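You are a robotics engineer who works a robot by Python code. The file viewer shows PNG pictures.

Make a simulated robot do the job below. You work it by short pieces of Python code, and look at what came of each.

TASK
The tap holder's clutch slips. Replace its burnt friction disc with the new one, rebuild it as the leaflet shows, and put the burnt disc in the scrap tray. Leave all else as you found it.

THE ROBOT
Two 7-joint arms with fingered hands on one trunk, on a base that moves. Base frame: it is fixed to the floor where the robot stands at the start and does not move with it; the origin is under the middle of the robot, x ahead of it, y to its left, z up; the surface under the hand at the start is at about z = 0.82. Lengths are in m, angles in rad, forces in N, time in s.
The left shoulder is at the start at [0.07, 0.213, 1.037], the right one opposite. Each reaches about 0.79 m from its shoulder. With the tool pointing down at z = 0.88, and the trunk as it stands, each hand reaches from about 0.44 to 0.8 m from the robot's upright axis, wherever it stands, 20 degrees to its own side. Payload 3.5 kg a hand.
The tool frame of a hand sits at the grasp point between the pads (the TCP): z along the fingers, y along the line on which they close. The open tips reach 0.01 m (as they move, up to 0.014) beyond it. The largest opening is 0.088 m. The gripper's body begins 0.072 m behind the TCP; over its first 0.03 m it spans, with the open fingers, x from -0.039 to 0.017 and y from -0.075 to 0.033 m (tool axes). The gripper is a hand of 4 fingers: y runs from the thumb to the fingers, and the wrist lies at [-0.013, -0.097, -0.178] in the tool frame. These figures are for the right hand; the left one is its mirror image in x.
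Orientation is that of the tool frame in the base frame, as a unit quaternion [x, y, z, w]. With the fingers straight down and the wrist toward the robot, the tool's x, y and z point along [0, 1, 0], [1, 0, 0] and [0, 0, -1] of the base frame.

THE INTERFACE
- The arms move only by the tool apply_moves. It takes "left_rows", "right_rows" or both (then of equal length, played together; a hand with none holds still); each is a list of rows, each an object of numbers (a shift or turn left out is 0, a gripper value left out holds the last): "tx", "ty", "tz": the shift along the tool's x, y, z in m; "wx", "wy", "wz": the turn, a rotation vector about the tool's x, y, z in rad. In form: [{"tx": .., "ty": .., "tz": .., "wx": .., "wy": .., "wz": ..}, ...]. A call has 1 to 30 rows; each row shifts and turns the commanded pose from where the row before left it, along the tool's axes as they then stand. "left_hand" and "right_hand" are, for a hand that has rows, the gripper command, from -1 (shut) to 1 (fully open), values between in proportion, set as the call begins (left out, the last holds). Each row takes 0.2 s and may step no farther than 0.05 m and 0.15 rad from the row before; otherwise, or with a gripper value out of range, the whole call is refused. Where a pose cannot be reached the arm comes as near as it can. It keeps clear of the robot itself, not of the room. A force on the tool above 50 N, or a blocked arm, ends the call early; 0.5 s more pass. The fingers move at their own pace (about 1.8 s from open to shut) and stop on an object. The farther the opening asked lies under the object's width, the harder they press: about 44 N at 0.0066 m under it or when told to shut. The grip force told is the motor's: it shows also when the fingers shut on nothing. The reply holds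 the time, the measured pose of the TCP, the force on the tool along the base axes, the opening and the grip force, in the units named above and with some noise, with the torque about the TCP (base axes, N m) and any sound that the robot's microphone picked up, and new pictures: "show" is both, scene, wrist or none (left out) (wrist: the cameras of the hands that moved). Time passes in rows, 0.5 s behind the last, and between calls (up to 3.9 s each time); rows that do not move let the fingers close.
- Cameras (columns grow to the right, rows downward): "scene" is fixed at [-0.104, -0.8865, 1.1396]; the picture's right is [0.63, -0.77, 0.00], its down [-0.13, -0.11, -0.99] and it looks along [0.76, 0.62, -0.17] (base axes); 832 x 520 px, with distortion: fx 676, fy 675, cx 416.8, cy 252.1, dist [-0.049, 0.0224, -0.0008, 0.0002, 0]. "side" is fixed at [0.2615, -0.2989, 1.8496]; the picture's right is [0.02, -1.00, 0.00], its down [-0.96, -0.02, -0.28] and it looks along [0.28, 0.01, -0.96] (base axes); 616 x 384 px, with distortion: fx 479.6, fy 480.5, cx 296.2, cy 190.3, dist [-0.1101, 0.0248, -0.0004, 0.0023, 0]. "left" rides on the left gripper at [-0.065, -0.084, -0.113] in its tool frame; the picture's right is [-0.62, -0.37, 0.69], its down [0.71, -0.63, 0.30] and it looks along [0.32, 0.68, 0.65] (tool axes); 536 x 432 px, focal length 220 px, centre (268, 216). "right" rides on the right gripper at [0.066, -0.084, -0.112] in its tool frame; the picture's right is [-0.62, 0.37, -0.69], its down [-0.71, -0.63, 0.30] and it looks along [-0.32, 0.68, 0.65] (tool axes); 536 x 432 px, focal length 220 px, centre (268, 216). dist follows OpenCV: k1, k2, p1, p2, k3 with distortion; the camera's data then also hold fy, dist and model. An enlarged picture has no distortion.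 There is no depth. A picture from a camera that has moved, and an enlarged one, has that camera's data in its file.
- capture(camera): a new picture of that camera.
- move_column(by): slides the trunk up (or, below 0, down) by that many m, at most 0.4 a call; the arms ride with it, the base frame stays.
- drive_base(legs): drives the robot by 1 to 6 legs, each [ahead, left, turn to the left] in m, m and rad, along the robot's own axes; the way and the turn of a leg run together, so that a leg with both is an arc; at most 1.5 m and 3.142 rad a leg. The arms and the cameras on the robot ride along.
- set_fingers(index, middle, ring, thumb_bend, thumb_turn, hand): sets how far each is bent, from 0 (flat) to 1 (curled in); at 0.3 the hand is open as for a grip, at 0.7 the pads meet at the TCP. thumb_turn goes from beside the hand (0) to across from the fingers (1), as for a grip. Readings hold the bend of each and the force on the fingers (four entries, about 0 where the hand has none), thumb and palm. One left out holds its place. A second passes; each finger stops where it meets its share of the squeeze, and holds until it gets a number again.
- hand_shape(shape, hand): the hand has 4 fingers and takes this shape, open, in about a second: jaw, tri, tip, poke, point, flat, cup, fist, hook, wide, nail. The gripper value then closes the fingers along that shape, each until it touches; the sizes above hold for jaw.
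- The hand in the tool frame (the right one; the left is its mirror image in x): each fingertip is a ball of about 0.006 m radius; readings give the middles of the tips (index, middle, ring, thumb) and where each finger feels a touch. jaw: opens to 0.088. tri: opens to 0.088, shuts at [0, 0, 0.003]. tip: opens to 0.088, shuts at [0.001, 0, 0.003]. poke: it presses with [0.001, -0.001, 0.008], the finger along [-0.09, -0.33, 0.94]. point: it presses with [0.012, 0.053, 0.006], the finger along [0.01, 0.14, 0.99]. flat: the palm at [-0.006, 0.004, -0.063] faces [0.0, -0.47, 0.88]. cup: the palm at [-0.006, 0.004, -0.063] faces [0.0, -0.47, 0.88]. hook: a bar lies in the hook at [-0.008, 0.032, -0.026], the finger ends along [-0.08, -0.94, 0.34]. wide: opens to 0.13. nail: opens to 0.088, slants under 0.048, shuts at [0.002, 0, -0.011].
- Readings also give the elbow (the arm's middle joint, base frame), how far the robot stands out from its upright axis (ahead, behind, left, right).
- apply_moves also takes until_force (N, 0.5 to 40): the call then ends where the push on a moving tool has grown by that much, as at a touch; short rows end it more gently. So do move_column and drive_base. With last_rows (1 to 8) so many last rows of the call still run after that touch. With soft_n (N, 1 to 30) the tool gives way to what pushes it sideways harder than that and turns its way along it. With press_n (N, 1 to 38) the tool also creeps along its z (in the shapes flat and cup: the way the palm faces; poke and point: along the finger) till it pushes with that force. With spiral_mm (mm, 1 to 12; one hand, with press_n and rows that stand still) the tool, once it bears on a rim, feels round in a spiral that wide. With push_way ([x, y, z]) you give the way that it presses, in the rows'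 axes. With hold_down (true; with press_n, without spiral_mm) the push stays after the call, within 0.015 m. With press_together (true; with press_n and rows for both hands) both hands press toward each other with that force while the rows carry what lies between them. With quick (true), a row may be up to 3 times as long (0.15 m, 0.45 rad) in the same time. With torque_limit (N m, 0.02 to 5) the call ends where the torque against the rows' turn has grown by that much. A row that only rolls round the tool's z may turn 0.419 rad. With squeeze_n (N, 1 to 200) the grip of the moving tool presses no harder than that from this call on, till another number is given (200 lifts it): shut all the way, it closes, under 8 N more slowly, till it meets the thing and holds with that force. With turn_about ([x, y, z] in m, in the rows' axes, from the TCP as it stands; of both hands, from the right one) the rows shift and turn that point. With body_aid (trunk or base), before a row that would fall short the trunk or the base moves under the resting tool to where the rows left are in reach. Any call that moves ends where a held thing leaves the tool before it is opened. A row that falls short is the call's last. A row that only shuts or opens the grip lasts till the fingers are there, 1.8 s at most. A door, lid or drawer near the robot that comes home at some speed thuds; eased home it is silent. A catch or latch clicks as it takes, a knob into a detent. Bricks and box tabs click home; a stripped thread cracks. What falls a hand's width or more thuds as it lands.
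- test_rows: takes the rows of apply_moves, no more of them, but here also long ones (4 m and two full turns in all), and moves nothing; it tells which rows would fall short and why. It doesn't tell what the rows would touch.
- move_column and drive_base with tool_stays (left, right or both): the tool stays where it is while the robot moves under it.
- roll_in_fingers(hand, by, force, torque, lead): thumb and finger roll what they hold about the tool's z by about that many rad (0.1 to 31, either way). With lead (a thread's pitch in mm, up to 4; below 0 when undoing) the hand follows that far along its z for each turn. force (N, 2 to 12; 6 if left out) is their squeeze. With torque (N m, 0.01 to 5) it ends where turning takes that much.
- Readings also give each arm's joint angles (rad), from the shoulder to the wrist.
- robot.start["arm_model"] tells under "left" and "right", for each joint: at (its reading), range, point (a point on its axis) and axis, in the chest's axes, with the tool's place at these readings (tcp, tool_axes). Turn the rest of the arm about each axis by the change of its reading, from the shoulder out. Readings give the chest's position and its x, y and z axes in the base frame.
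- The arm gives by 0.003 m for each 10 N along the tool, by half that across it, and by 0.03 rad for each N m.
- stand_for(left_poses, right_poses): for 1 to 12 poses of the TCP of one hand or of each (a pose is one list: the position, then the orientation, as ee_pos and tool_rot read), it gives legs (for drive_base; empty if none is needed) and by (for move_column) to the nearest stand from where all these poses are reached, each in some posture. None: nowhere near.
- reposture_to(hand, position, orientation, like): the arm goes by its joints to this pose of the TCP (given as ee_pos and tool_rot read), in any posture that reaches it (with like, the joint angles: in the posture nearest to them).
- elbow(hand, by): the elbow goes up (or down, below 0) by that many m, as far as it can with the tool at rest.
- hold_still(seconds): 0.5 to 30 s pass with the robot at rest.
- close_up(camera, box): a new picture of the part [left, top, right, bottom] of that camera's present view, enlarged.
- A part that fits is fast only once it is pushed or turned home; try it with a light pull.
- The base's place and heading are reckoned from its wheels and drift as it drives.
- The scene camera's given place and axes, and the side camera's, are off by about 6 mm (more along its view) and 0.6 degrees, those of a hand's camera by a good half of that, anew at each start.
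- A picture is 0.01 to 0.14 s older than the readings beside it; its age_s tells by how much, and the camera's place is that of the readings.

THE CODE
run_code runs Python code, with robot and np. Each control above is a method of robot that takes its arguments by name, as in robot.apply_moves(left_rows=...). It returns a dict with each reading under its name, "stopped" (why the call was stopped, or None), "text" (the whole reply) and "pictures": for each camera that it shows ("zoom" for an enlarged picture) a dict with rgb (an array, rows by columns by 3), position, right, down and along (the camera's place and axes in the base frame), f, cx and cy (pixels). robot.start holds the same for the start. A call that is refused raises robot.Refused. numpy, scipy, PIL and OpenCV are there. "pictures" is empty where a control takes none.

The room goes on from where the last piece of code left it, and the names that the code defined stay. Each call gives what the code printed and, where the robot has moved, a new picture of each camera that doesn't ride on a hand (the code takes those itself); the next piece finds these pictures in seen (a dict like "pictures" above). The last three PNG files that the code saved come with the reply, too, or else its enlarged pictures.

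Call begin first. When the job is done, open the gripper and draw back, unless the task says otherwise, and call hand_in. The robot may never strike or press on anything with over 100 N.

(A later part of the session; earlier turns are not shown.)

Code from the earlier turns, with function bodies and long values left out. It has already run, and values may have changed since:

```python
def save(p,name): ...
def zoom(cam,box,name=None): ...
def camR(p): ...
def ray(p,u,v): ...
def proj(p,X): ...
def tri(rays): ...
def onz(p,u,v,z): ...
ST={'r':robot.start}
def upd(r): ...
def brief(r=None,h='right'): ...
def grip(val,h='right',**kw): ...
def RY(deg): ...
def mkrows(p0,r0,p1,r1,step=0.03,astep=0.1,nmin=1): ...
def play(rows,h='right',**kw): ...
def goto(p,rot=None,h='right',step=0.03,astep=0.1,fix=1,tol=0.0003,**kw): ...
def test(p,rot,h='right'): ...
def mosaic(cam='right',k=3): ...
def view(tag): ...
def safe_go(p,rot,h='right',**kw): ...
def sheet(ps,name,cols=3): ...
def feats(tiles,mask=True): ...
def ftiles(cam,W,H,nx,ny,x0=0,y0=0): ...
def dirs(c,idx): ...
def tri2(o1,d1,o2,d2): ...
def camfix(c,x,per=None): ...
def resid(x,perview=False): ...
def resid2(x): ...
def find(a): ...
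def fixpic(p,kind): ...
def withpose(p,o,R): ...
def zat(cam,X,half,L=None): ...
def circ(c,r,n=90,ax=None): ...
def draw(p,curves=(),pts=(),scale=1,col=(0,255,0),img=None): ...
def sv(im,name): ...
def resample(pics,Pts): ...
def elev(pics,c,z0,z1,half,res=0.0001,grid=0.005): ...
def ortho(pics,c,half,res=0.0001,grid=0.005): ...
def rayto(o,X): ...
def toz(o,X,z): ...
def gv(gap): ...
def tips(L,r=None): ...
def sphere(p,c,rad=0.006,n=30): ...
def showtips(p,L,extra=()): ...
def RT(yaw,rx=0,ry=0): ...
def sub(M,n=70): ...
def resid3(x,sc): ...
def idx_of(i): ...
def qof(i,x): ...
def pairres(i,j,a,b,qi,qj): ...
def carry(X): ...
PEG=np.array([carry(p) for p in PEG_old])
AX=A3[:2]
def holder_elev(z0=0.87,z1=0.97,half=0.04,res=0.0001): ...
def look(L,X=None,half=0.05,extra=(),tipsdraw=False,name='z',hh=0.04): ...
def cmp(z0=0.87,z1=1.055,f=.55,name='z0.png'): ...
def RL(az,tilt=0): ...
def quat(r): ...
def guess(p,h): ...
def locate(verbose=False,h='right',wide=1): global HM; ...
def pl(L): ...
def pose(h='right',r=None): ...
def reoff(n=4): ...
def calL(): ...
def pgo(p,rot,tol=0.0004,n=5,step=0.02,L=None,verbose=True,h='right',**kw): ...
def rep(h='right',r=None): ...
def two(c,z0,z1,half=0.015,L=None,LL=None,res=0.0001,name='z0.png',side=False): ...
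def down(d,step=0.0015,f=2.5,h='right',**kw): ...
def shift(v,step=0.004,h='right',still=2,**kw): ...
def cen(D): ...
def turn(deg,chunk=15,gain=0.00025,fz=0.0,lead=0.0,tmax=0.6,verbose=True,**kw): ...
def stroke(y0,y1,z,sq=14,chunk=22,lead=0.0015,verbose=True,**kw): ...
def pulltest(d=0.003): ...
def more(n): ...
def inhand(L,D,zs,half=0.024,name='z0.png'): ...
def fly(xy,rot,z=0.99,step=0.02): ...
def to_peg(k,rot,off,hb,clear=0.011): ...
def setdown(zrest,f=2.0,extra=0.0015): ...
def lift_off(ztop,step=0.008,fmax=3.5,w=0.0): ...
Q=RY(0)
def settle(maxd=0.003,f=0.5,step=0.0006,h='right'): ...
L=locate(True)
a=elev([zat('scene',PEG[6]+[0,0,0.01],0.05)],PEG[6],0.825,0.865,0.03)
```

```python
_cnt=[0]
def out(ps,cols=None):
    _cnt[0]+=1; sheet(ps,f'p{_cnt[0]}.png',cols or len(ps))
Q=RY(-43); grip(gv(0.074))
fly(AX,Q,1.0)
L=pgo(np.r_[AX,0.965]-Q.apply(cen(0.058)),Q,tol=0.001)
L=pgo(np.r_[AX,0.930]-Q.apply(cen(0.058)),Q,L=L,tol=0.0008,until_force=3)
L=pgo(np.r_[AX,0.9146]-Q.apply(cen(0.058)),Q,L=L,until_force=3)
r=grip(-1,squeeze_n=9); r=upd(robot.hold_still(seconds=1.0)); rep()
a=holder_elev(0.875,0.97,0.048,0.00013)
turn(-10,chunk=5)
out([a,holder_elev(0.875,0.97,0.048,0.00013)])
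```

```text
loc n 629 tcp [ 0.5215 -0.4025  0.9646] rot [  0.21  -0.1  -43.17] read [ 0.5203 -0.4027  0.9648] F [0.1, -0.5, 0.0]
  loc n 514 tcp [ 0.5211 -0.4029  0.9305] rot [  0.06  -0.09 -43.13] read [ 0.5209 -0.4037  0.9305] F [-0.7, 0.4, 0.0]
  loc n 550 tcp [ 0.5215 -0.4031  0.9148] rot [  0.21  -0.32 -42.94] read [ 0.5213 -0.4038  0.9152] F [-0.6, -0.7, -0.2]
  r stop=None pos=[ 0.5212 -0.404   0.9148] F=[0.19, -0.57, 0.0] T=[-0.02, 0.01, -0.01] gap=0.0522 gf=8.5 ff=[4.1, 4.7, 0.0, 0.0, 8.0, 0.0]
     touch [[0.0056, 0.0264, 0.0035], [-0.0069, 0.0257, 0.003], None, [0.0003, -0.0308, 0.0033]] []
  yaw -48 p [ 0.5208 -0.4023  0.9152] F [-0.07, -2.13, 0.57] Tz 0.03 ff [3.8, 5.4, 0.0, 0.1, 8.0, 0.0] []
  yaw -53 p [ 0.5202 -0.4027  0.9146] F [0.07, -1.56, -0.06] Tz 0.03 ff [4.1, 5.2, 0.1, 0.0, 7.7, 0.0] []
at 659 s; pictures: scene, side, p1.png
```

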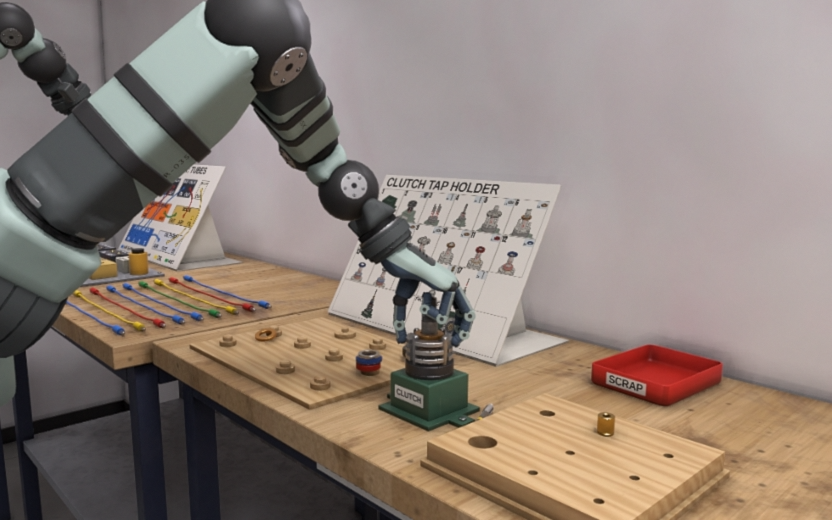

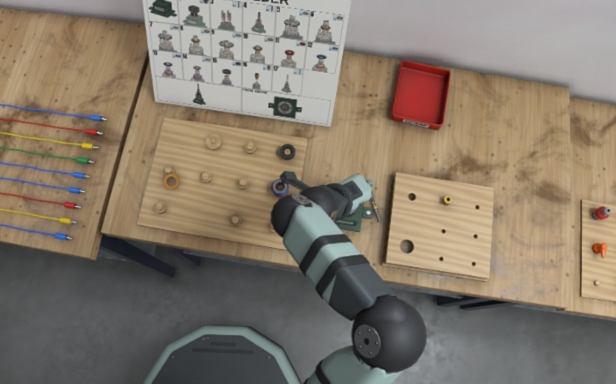

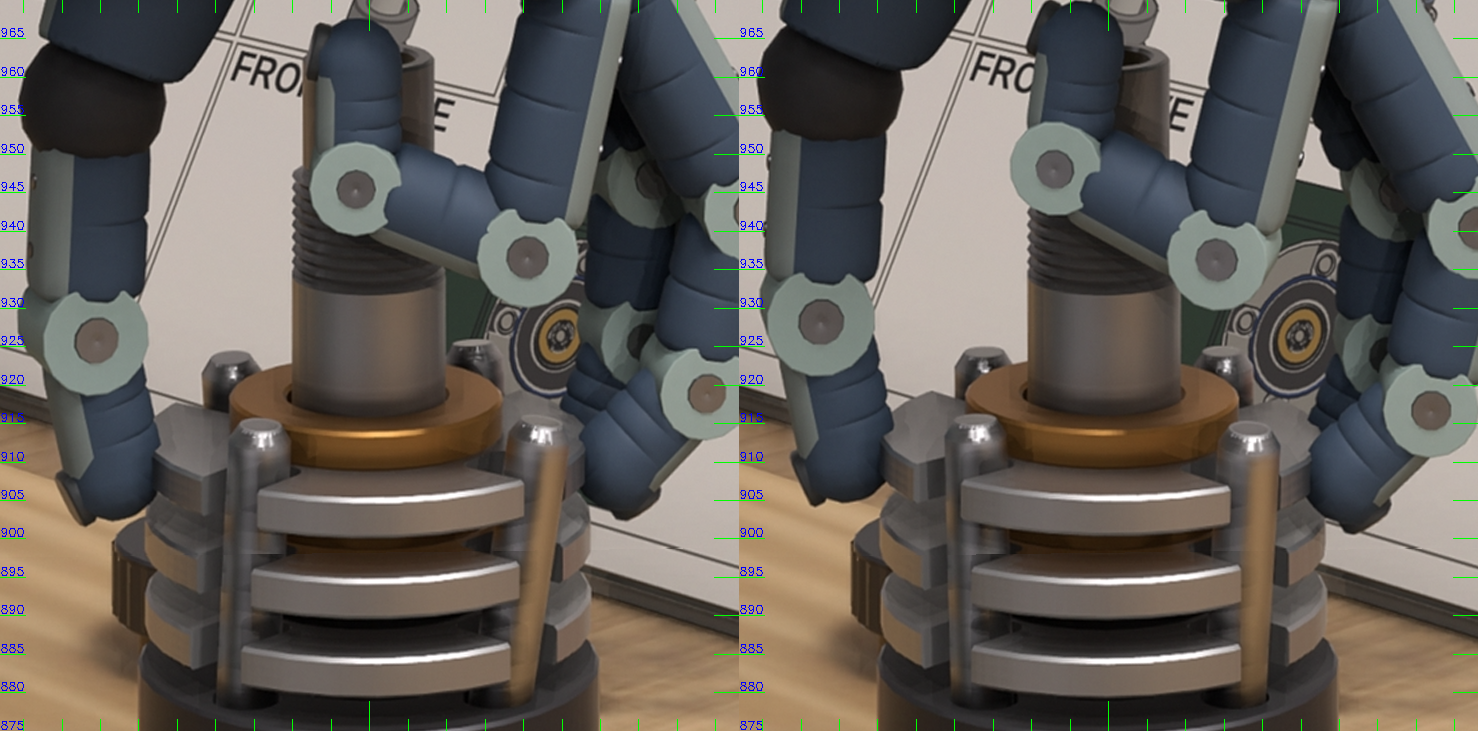

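```python
turn(1.5,chunk=5)
r=shift([0,0,0.005],0.001,still=3); rep(); a=holder_elev(0.875,0.945,0.045,0.00013)
r=shift([0,0,0.009],0.0015,still=3); rep()
out([a,holder_elev(0.875,0.945,0.045,0.00013)])
```

```text
yaw -52 p [ 0.52   -0.4026  0.9142] F [0.43, -2.43, 0.73] Tz 0.0 ff [4.6, 5.2, 0.1, 0.0, 7.7, 0.0] []
  r stop=None pos=[ 0.5213 -0.4039  0.9209] F=[-0.7, -0.45, -1.17] T=[-0.01, 0.0, 0.0] gap=0.0532 gf=8.5 ff=[3.9, 4.3, 0.1, 0.0, 8.1, 0.0]
     touch [[0.0063, 0.0257, 0.0047], [-0.0072, 0.0253, 0.0033], None, [0.0009, -0.0315, 0.0032]] ["right joints allow a turn about the tool's z of: [3.665, -4.887]"]
  r stop=None pos=[ 0.5206 -0.4028  0.929 ] F=[0.01, -1.27, -1.69] T=[-0.03, 0.0, -0.03] gap=0.0513 gf=9.0 ff=[4.0, 5.3, 0.0, 0.1, 7.9, 0.1]
     touch [[0.0068, 0.0258, 0.0027], [-0.0079, 0.0258, 0.0029], None, [0.0001, -0.0308, 0.0027]] ["right joints allow a turn about the tool's z of: [3.665, -4.887]"]
at 664 s; pictures: scene, side, p2.png
```

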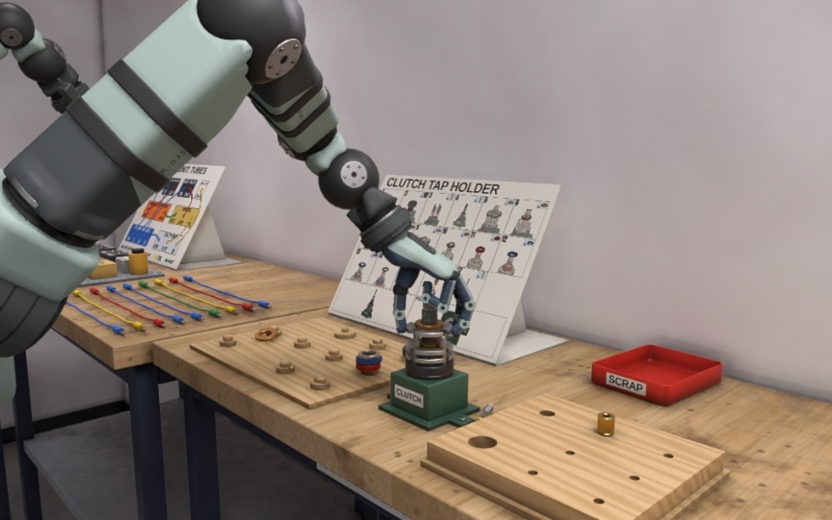

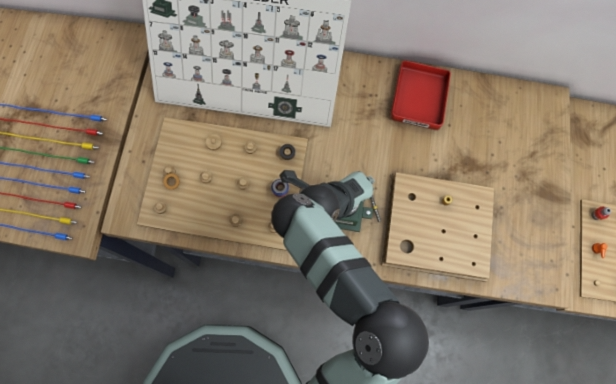

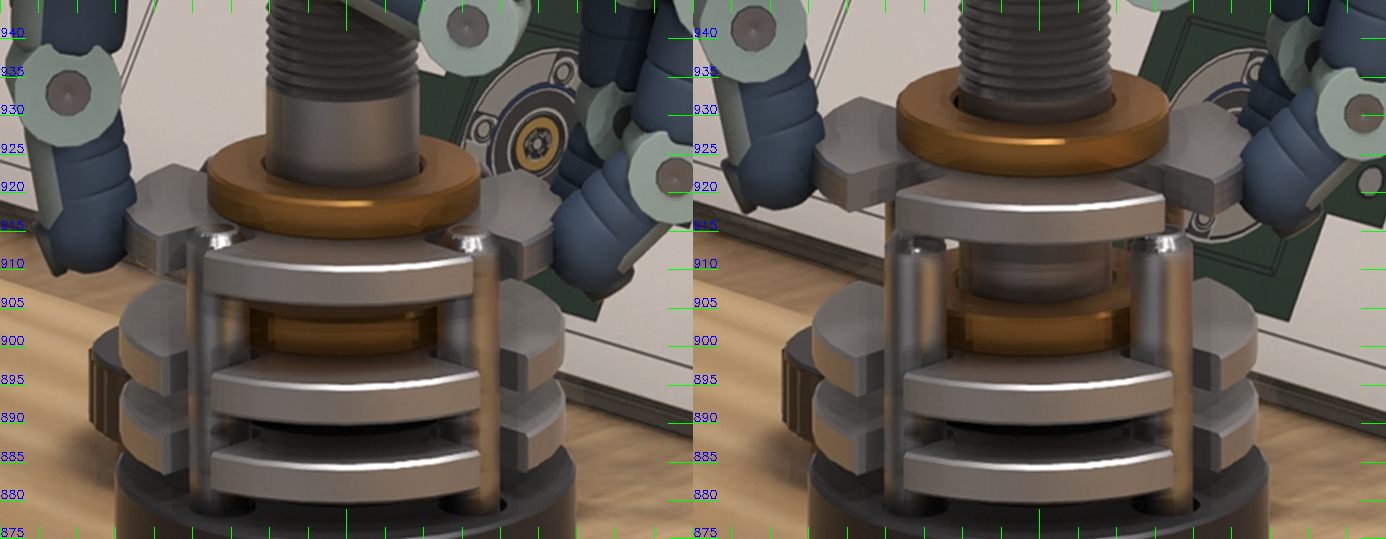

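```python
ok=lift_off(0.978,w=1.0)
L=locate(True)
c=L['p']+L['r'].apply(cen(0.058)); print(c)
out([elev([zat('scene',c,0.06)],c,0.955,0.995,0.04),ortho([zat('right',c,0.045,L)],[*c[:2],L['p'][2]+0.0039],0.034)])
```

```text
z 0.9361 [ 0.5206 -0.4041] [-0.03, -1.25, -1.34] [4.0, 4.9, 0.1, 0.0, 7.7, 0.0] 0.0523
  z 0.9443 [ 0.5192 -0.4029] [-0.05, 0.01, -1.02] [3.8, 4.5, 0.0, 0.0, 8.2, 0.1] 0.0543
  z 0.9535 [ 0.5209 -0.4043] [0.0, -0.3, -0.64] [3.7, 4.5, 0.0, 0.1, 8.3, 0.1] 0.0544
  z 0.9603 [ 0.5199 -0.4045] [-0.33, -0.16, -1.27] [3.7, 4.6, 0.0, 0.0, 8.2, 0.0] 0.0544
  z 0.9687 [ 0.5208 -0.4041] [-0.01, 0.04, -0.49] [3.7, 4.6, 0.1, 0.0, 8.2, 0.1] 0.0544
  z 0.9772 [ 0.5233 -0.4047] [0.25, 0.02, -1.31] [3.7, 4.6, 0.1, 0.1, 8.3, 0.0] 0.0544
  loc n 587 tcp [ 0.523  -0.4042  0.9768] rot [ -0.09   0.19 -51.71] read [ 0.5233 -0.4047  0.9772] F [0.25, 0.02, -1.31]
[ 0.5227 -0.4039  0.9768]
at 673 s; pictures: scene, side, p3.png
```

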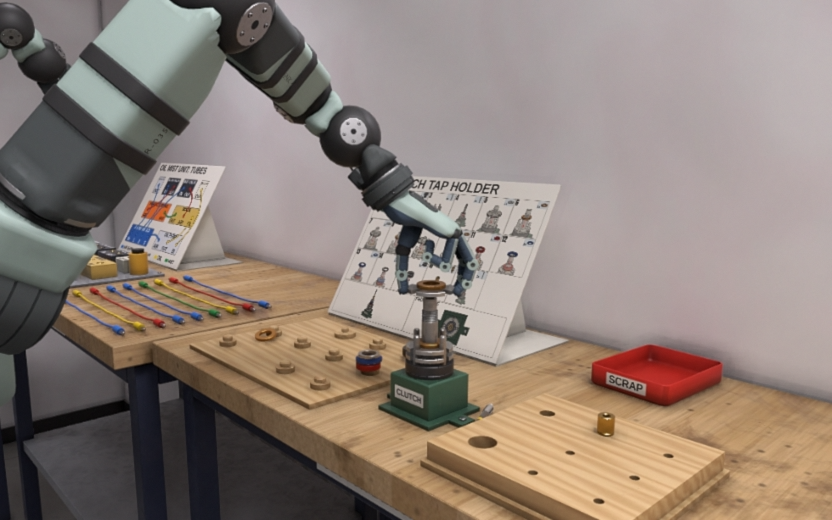

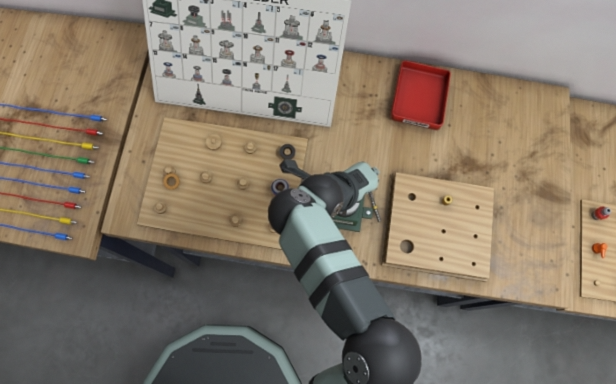

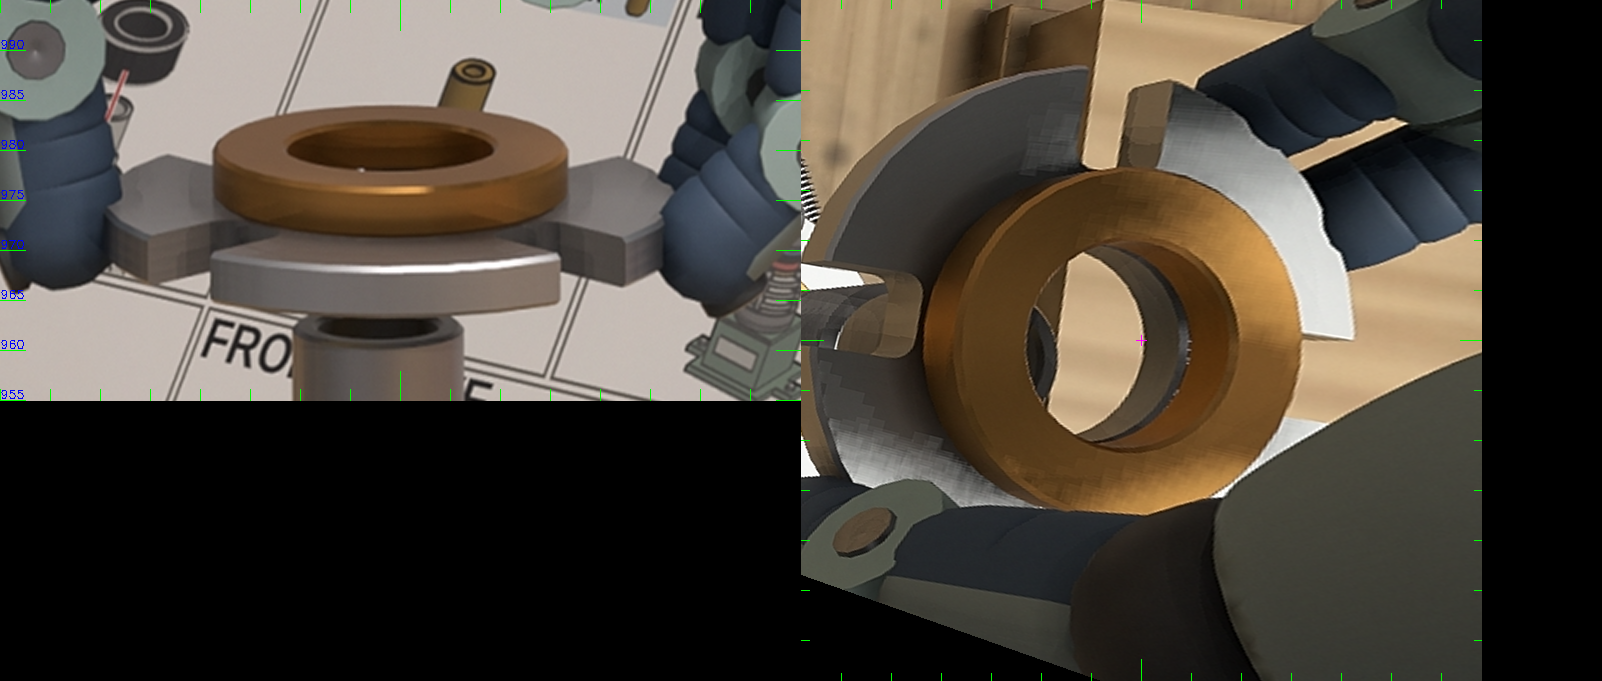

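```python
Q=RY(25)
L=to_peg(9,Q,(0,-0.0015),0.0068)
L=setdown(0.8345+0.0068); settle(); L=locate(True)
P9=dict(p=L['p'].copy(),r=L['r'])
a=zat('scene',PEG[9]+[0,0,0.01],0.06); b=zat('right',PEG[9]+[0,0,0.01],0.045,L)
out([a,b])
```

```text
loc n 109 tcp [ 0.4768 -0.2543  0.8524] rot [-0.16 -0.07 25.11] read [ 0.476  -0.2544  0.8523] F [-0.8, -0.1, -1.0]
  loc n 69 tcp [ 0.4774 -0.2541  0.841 ] rot [-0.25  0.11 25.12] read [ 0.4774 -0.2536  0.8412] F [-0.1, -0.5, 0.0]
  r stop=None pos=[ 0.4774 -0.2536  0.8412] F=[-0.1, -0.5, 0.0] T=[-0.03, -0.02, -0.02] gap=0.0523 gf=8.9 ff=[3.6, 4.5, 0.1, 0.0, 8.0, 0.1]
     touch [[0.006, 0.0266, 0.0029], [-0.007, 0.0265, 0.0037], None, [0.0011, -0.0313, 0.0029]] ["right joints allow a turn about the tool's z of: [4.363, -3.142]"]
   above rest by -0.3 mm
  settled after 1 steps, F [-0.28, 0.24, 1.38] z 0.8409
  loc n 82 tcp [ 0.4775 -0.2542  0.8404] rot [-0.28  0.07 25.15] read [ 0.4776 -0.2538  0.8409] F [-0.28, 0.24, 1.38]
at 685 s; pictures: scene, side, p4.png
```

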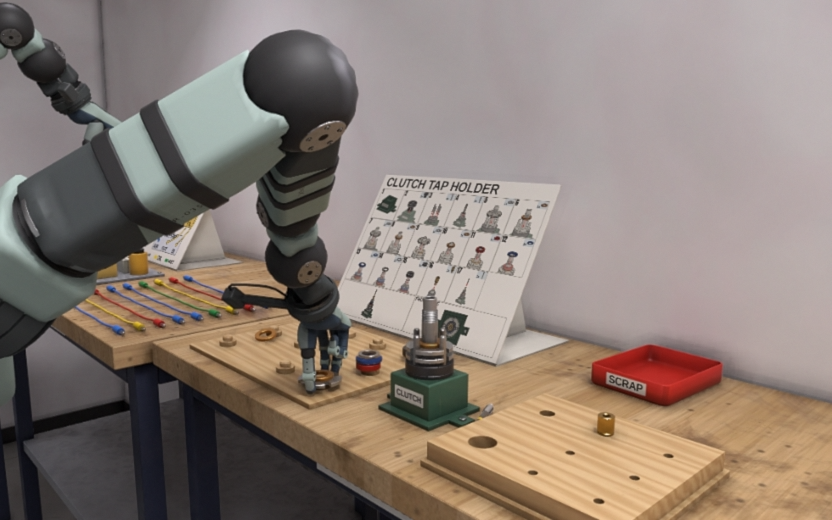

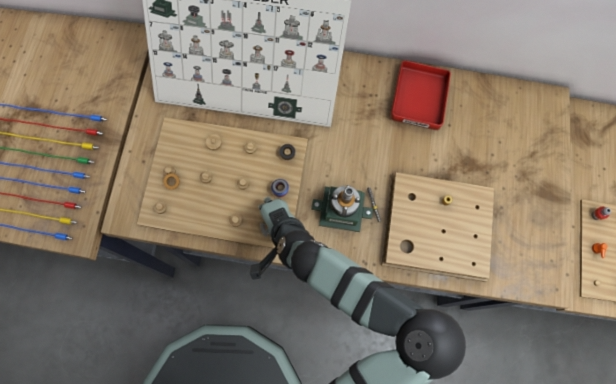

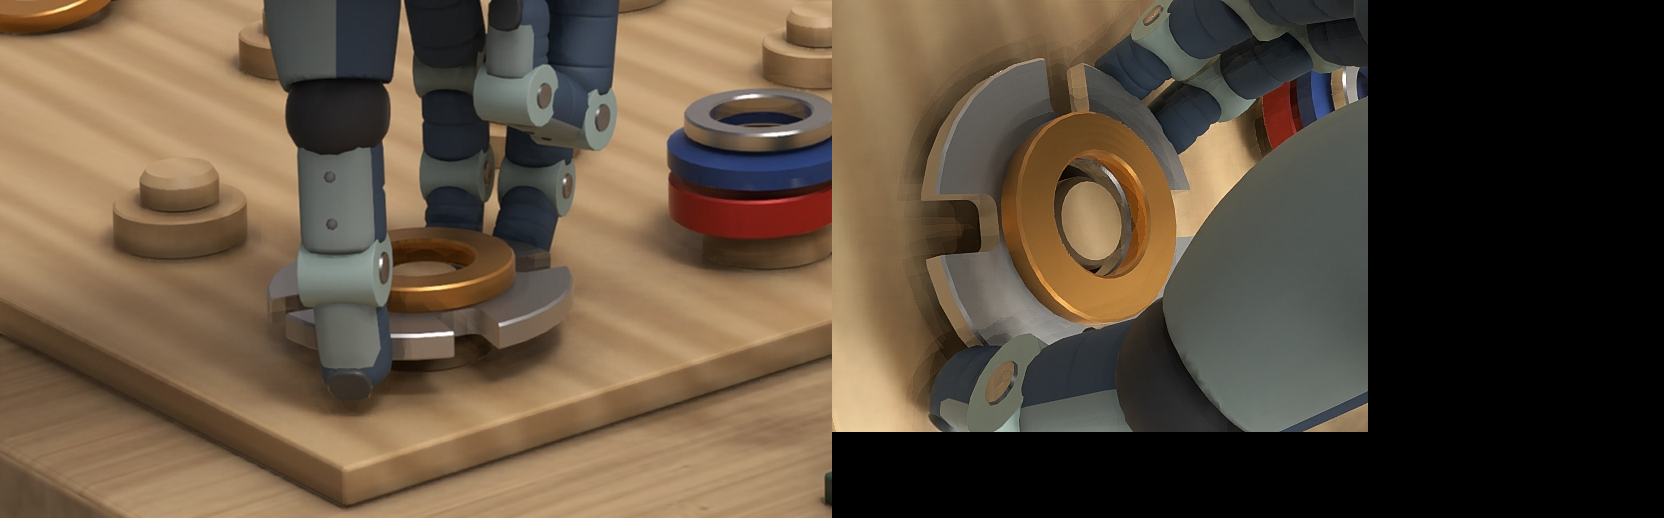

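```python
grip(gv(0.074)); shift([0,0,0.03],0.006)
fly([0.50,-0.27],RY(10),1.0)
top=ortho([zat('side',[*AX,0.91],0.06)],[*AX,0.9035],0.036)
Q=RY(-51)
fly(AX,Q,1.0)
def cen(D):
    R=D/2+0.005; return np.array([-0.0001,(R-np.sqrt(R*R-0.0076**2))/2-0.0009-(0.0008 if D>0.05 else 0),0])
L=pgo(np.r_[AX,0.965]-Q.apply(cen(0.058)),Q,tol=0.001)
L=pgo(np.r_[AX,0.920]-Q.apply(cen(0.058)),Q,L=L,tol=0.0008,until_force=3)
L=pgo(np.r_[AX,0.9048]-Q.apply(cen(0.058)),Q,L=L,until_force=2.5,step=0.003)
rep()
out([top,holder_elev(0.875,0.985,0.055,0.00014)])
```

```text
loc n 575 tcp [ 0.5213 -0.4044  0.9644] rot [  0.02   0.02 -50.91] read [ 0.5202 -0.4045  0.9652] F [0.5, 0.8, 0.0]
  loc n 508 tcp [ 0.5215 -0.404   0.9201] rot [ -0.18   0.04 -50.9 ] read [ 0.5209 -0.4044  0.9199] F [0.7, 0.1, -0.1]
  loc n 508 tcp [ 0.5217 -0.404   0.9049] rot [  0.09   0.09 -50.9 ] read [ 0.5212 -0.4048  0.9053] F [0.6, 0.3, -0.1]
  r stop=None pos=[ 0.5212 -0.4048  0.9053] F=[0.6, 0.3, -0.1] T=[-0.04, -0.02, 0.02] gap=0.0756 gf=0.0 ff=[0.1, 0.1, 0.0, 0.0, 0.0, 0.0]
     touch None ["right joints allow a turn about the tool's z of: [3.491, -4.712]"]
at 703 s; pictures: scene, side, p5.png
```

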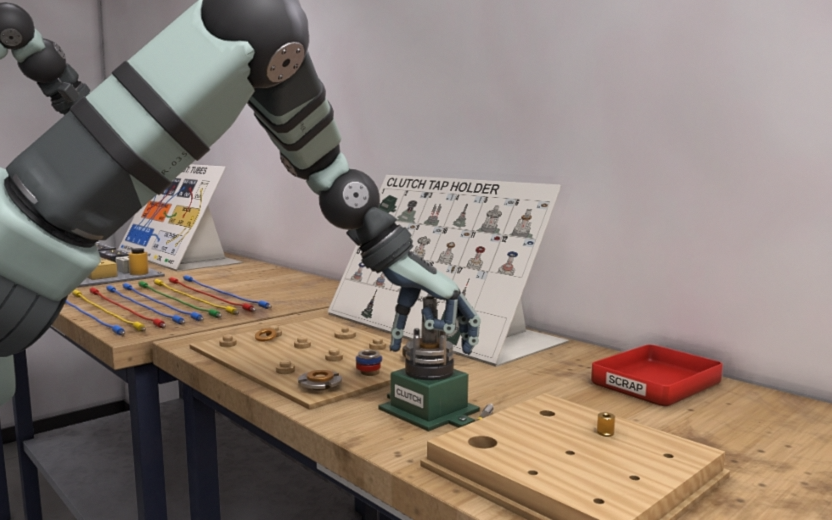

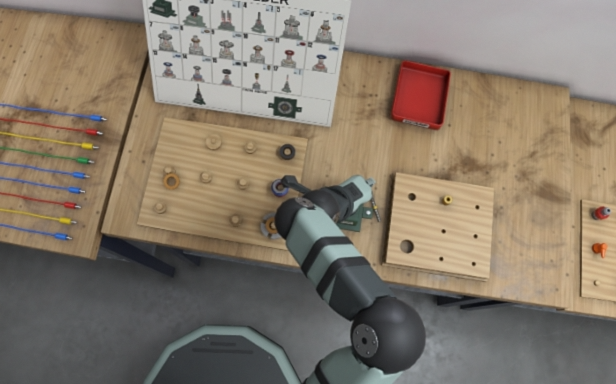

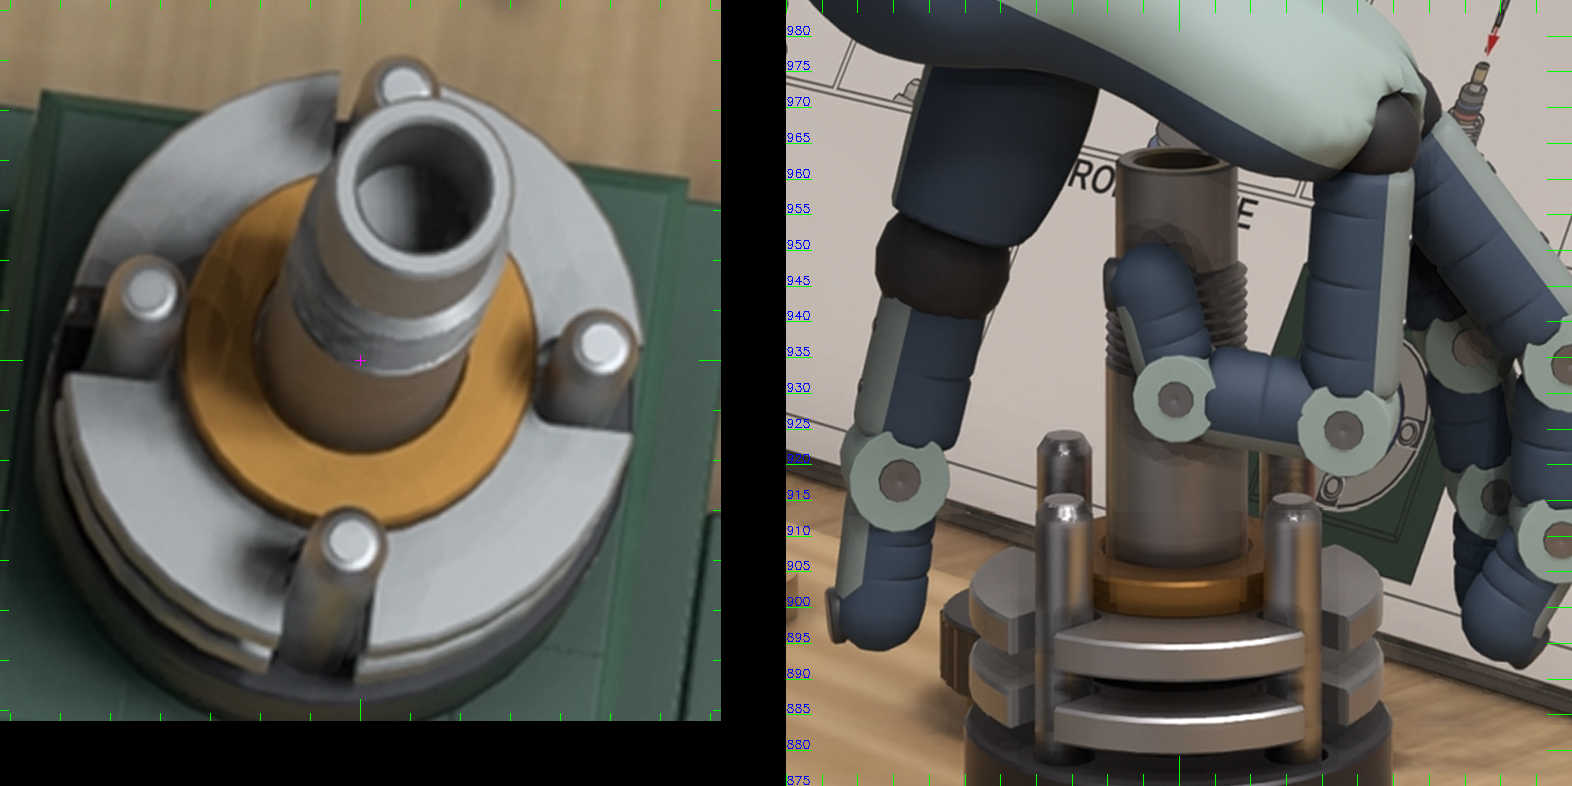

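```python
r=grip(-1,squeeze_n=9); r=upd(robot.hold_still(seconds=1.0)); rep()
r=shift([0,0,0.006],0.001,still=3); rep(); a=holder_elev(0.875,0.945,0.045,0.00013)
if r['right_mean force'][2]>-3: lift_off(0.930,0.006,w=0.5)
out([a,holder_elev(0.875,0.945,0.045,0.00013)])
```

```text
r stop=None pos=[ 0.5204 -0.4047  0.9043] F=[1.42, -2.12, 1.54] T=[-0.01, 0.03, 0.06] gap=0.0533 gf=8.8 ff=[4.4, 5.6, 0.1, 0.0, 7.4, 0.1]
     touch [[0.0074, 0.0246, 0.0035], [-0.0073, 0.0248, 0.0043], None, [0.0015, -0.0323, 0.0034]] []
  r stop=None pos=[ 0.5198 -0.4046  0.908 ] F=[1.07, -1.54, -1.58] T=[-0.01, -0.03, -0.01] gap=0.0532 gf=9.1 ff=[4.1, 5.3, 0.1, 0.0, 7.3, 0.1]
     touch [[0.0069, 0.0253, 0.0034], [-0.0069, 0.0245, 0.0044], None, [0.0007, -0.0325, 0.0027]] ["right joints allow a turn about the tool's z of: [3.491, -4.712]"]
  z 0.9133 [ 0.5212 -0.4042] [-0.4, -1.18, -1.38] [3.7, 5.1, 0.1, 0.0, 7.9, 0.1] 0.053
  z 0.9213 [ 0.5211 -0.4044] [0.22, -1.07, -1.09] [3.6, 4.9, 0.0, 0.0, 7.6, 0.1] 0.0531
  z 0.928 [ 0.5215 -0.4052] [0.34, -0.96, -1.15] [3.8, 5.2, 0.1, 0.0, 7.5, 0.0] 0.0531
  z 0.9284 [ 0.5217 -0.4053] [0.32, -0.83, -0.85] [3.5, 5.1, 0.0, 0.1, 7.7, 0.0] 0.0531
  z 0.9312 [ 0.5219 -0.4064] [-0.16, -0.25, -1.02] [3.4, 4.8, 0.1, 0.1, 8.1, 0.0] 0.0531
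at 715 s; pictures: scene, side, p6.png
```

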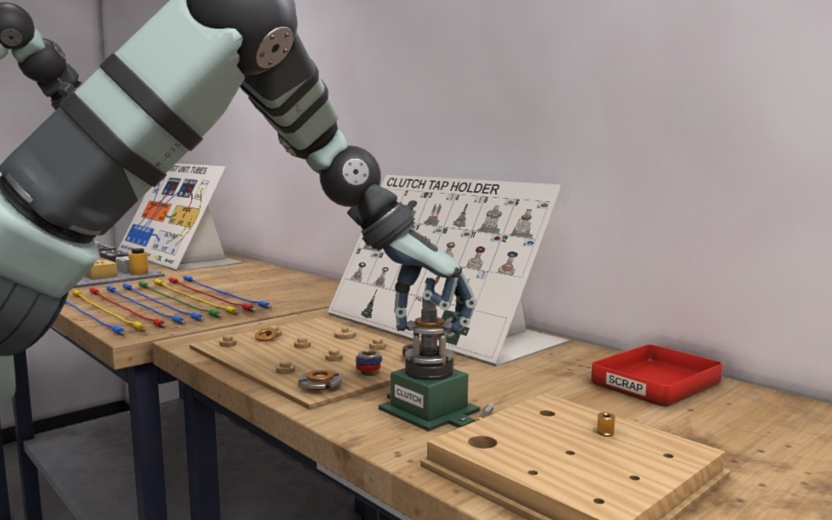

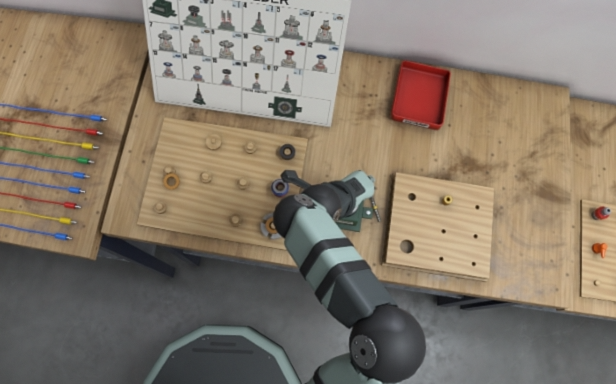

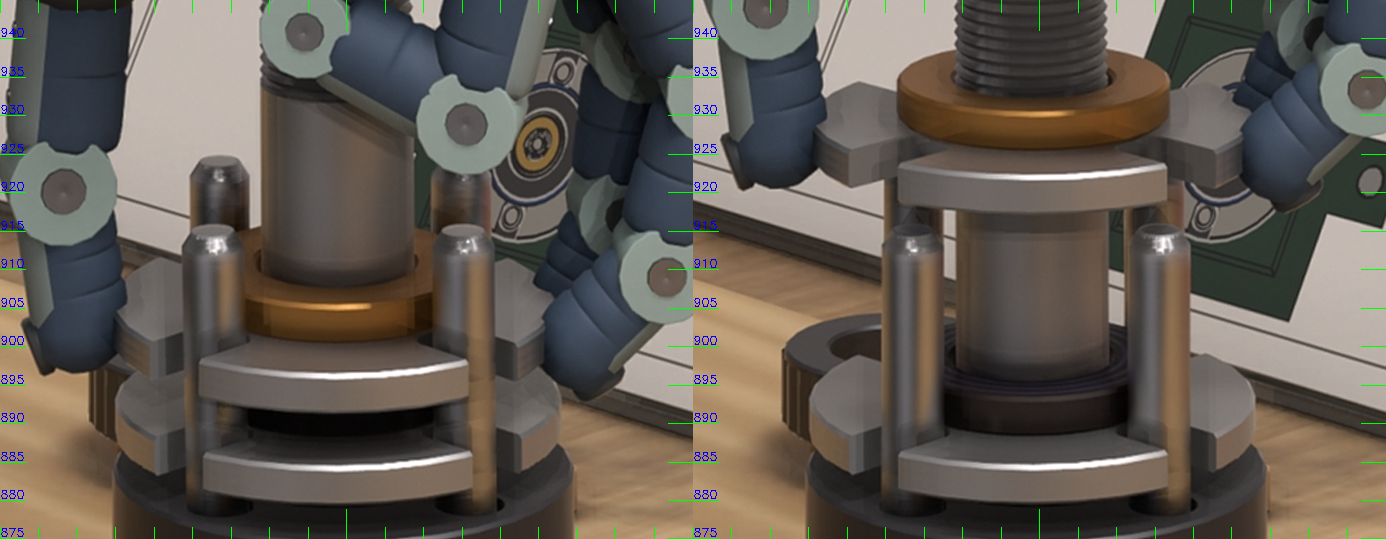

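```python
ok=lift_off(0.979,w=1.0)
L=locate(True)
c=L['p']+L['r'].apply([0,-0.003,0]); print(c)
out([elev([zat('scene',c,0.06)],c,0.955,0.995,0.04),ortho([zat('right',c,0.045,L)],[*c[:2],L['p'][2]+0.0032],0.034)])
```

```text
z 0.9388 [ 0.5214 -0.4055] [0.28, 0.42, -0.78] [3.5, 4.8, 0.1, 0.1, 8.1, 0.2] 0.0531
  z 0.9464 [ 0.5214 -0.4059] [0.24, 0.03, -0.84] [3.3, 4.9, 0.1, 0.1, 8.0, 0.0] 0.0531
  z 0.954 [ 0.5217 -0.4057] [-0.33, 0.04, -0.89] [3.4, 4.8, 0.0, 0.0, 8.0, 0.0] 0.0531
  z 0.9634 [ 0.5204 -0.4053] [-0.23, -0.21, -0.99] [3.4, 4.8, 0.1, 0.0, 8.0, 0.0] 0.0531
  z 0.9702 [ 0.5224 -0.4057] [0.11, 0.18, -0.97] [3.4, 4.7, 0.0, 0.0, 8.0, 0.0] 0.0531
  z 0.9803 [ 0.5215 -0.4069] [0.05, -0.01, -1.12] [4.0, 4.4, 0.0, 0.0, 8.2, 0.1] 0.0532
  loc n 583 tcp [ 0.5223 -0.4055  0.9789] rot [ -0.01   0.09 -50.92] read [ 0.5215 -0.4069  0.9803] F [0.05, -0.01, -1.12]
[ 0.5204 -0.4032  0.9789]
at 724 s; pictures: scene, side, p7.png
```

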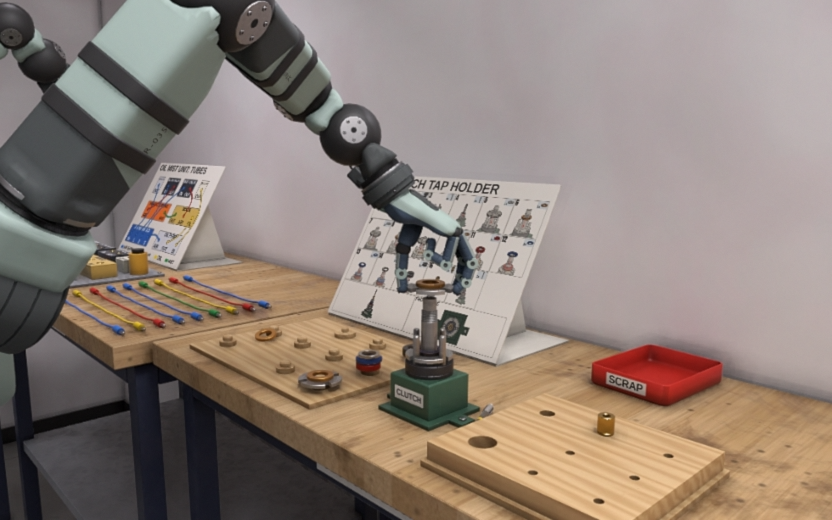

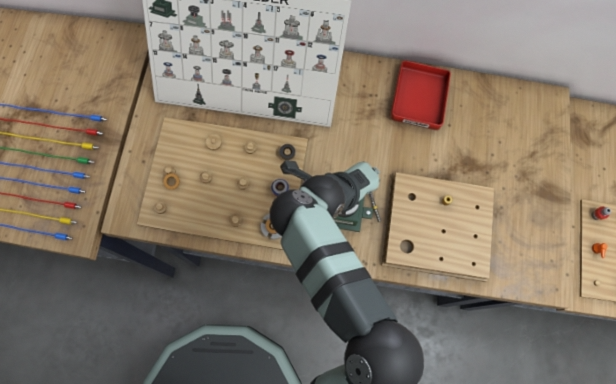

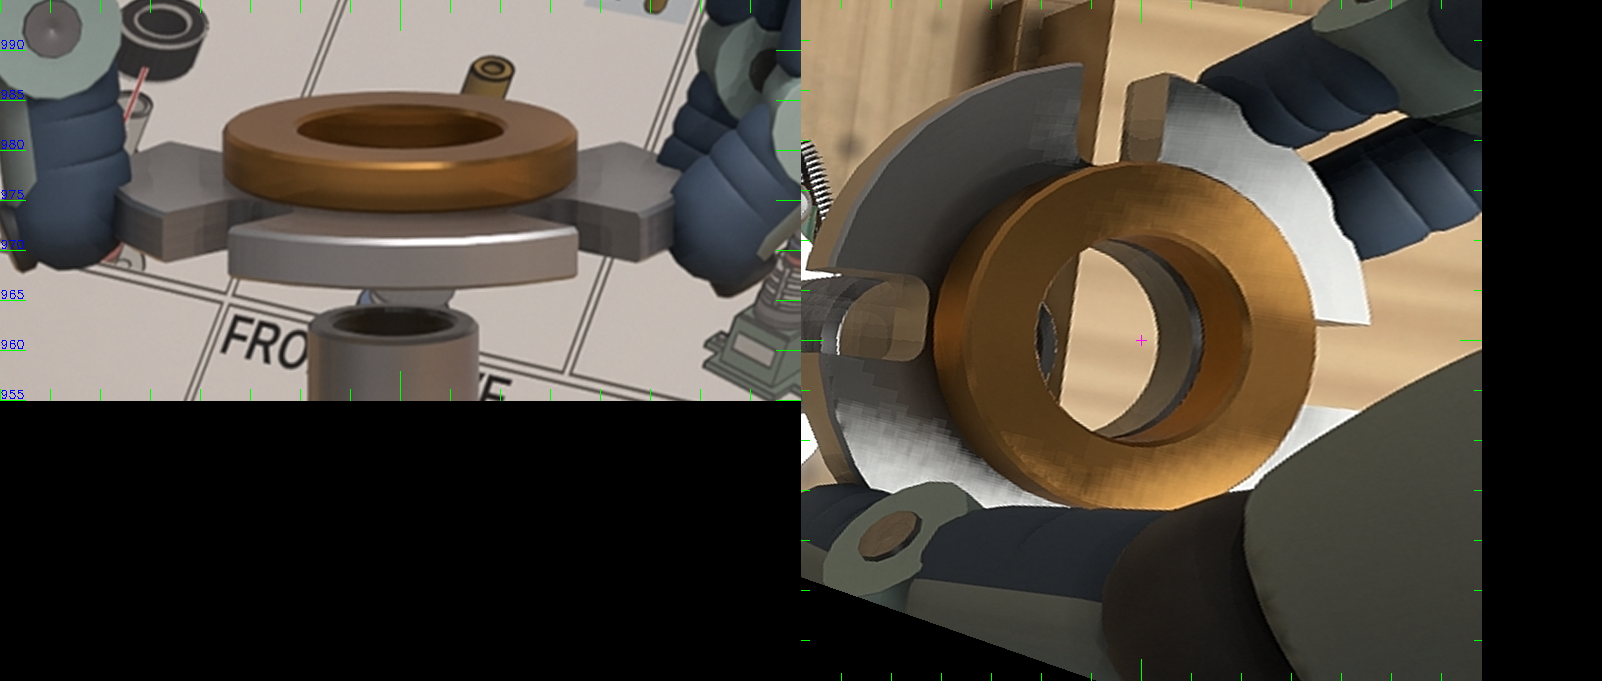

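```python
Q=RY(25)
L=to_peg(5,Q,(0,-0.003),0.0068)
L=setdown(0.8345+0.0068); settle(); L=locate(True)
P7=dict(p=L['p'].copy(),r=L['r'])
b=zat('right',PEG[5]+[0,0,0.01],0.045,L)
if abs(L['p'][2]-0.841)<0.0018:
    grip(gv(0.074)); shift([0,0,0.03],0.006); fly([0.57,-0.20],RY(15),1.0)
out([b,ortho([zat('side',[*AX,0.90],0.06)],[*AX,0.8985],0.036),holder_elev(0.875,0.945,0.036)])
```

```text
loc n 152 tcp [ 0.5741 -0.1812  0.8526] rot [-0.33  0.36 24.98] read [ 0.5744 -0.1819  0.8536] F [-0.4, 0.3, -0.7]
  loc n 88 tcp [ 0.573  -0.182   0.8408] rot [-0.31  0.33 24.96] read [ 0.5736 -0.182   0.8404] F [-0.6, -0.1, 0.2]
  r stop=None pos=[ 0.5736 -0.182   0.8404] F=[-0.6, -0.1, 0.2] T=[0.01, -0.03, -0.01] gap=0.0507 gf=8.9 ff=[3.7, 4.8, 0.0, 0.0, 8.8, 0.0]
     touch [[0.0067, 0.0243, 0.0036], [-0.006, 0.0245, 0.0028], None, [0.0013, -0.033, 0.0017]] ["right joints allow a turn about the tool's z of: [1.745, -2.269]"]
   above rest by -0.5 mm
  settled after 0 steps, F [-0.35, -0.41, 0.96] z 0.8402
  loc n 92 tcp [ 0.5736 -0.1818  0.8403] rot [-0.29  0.27 24.96] read [ 0.5738 -0.1819  0.8402] F [-0.35, -0.41, 0.96]
at 743 s; pictures: scene, side
```

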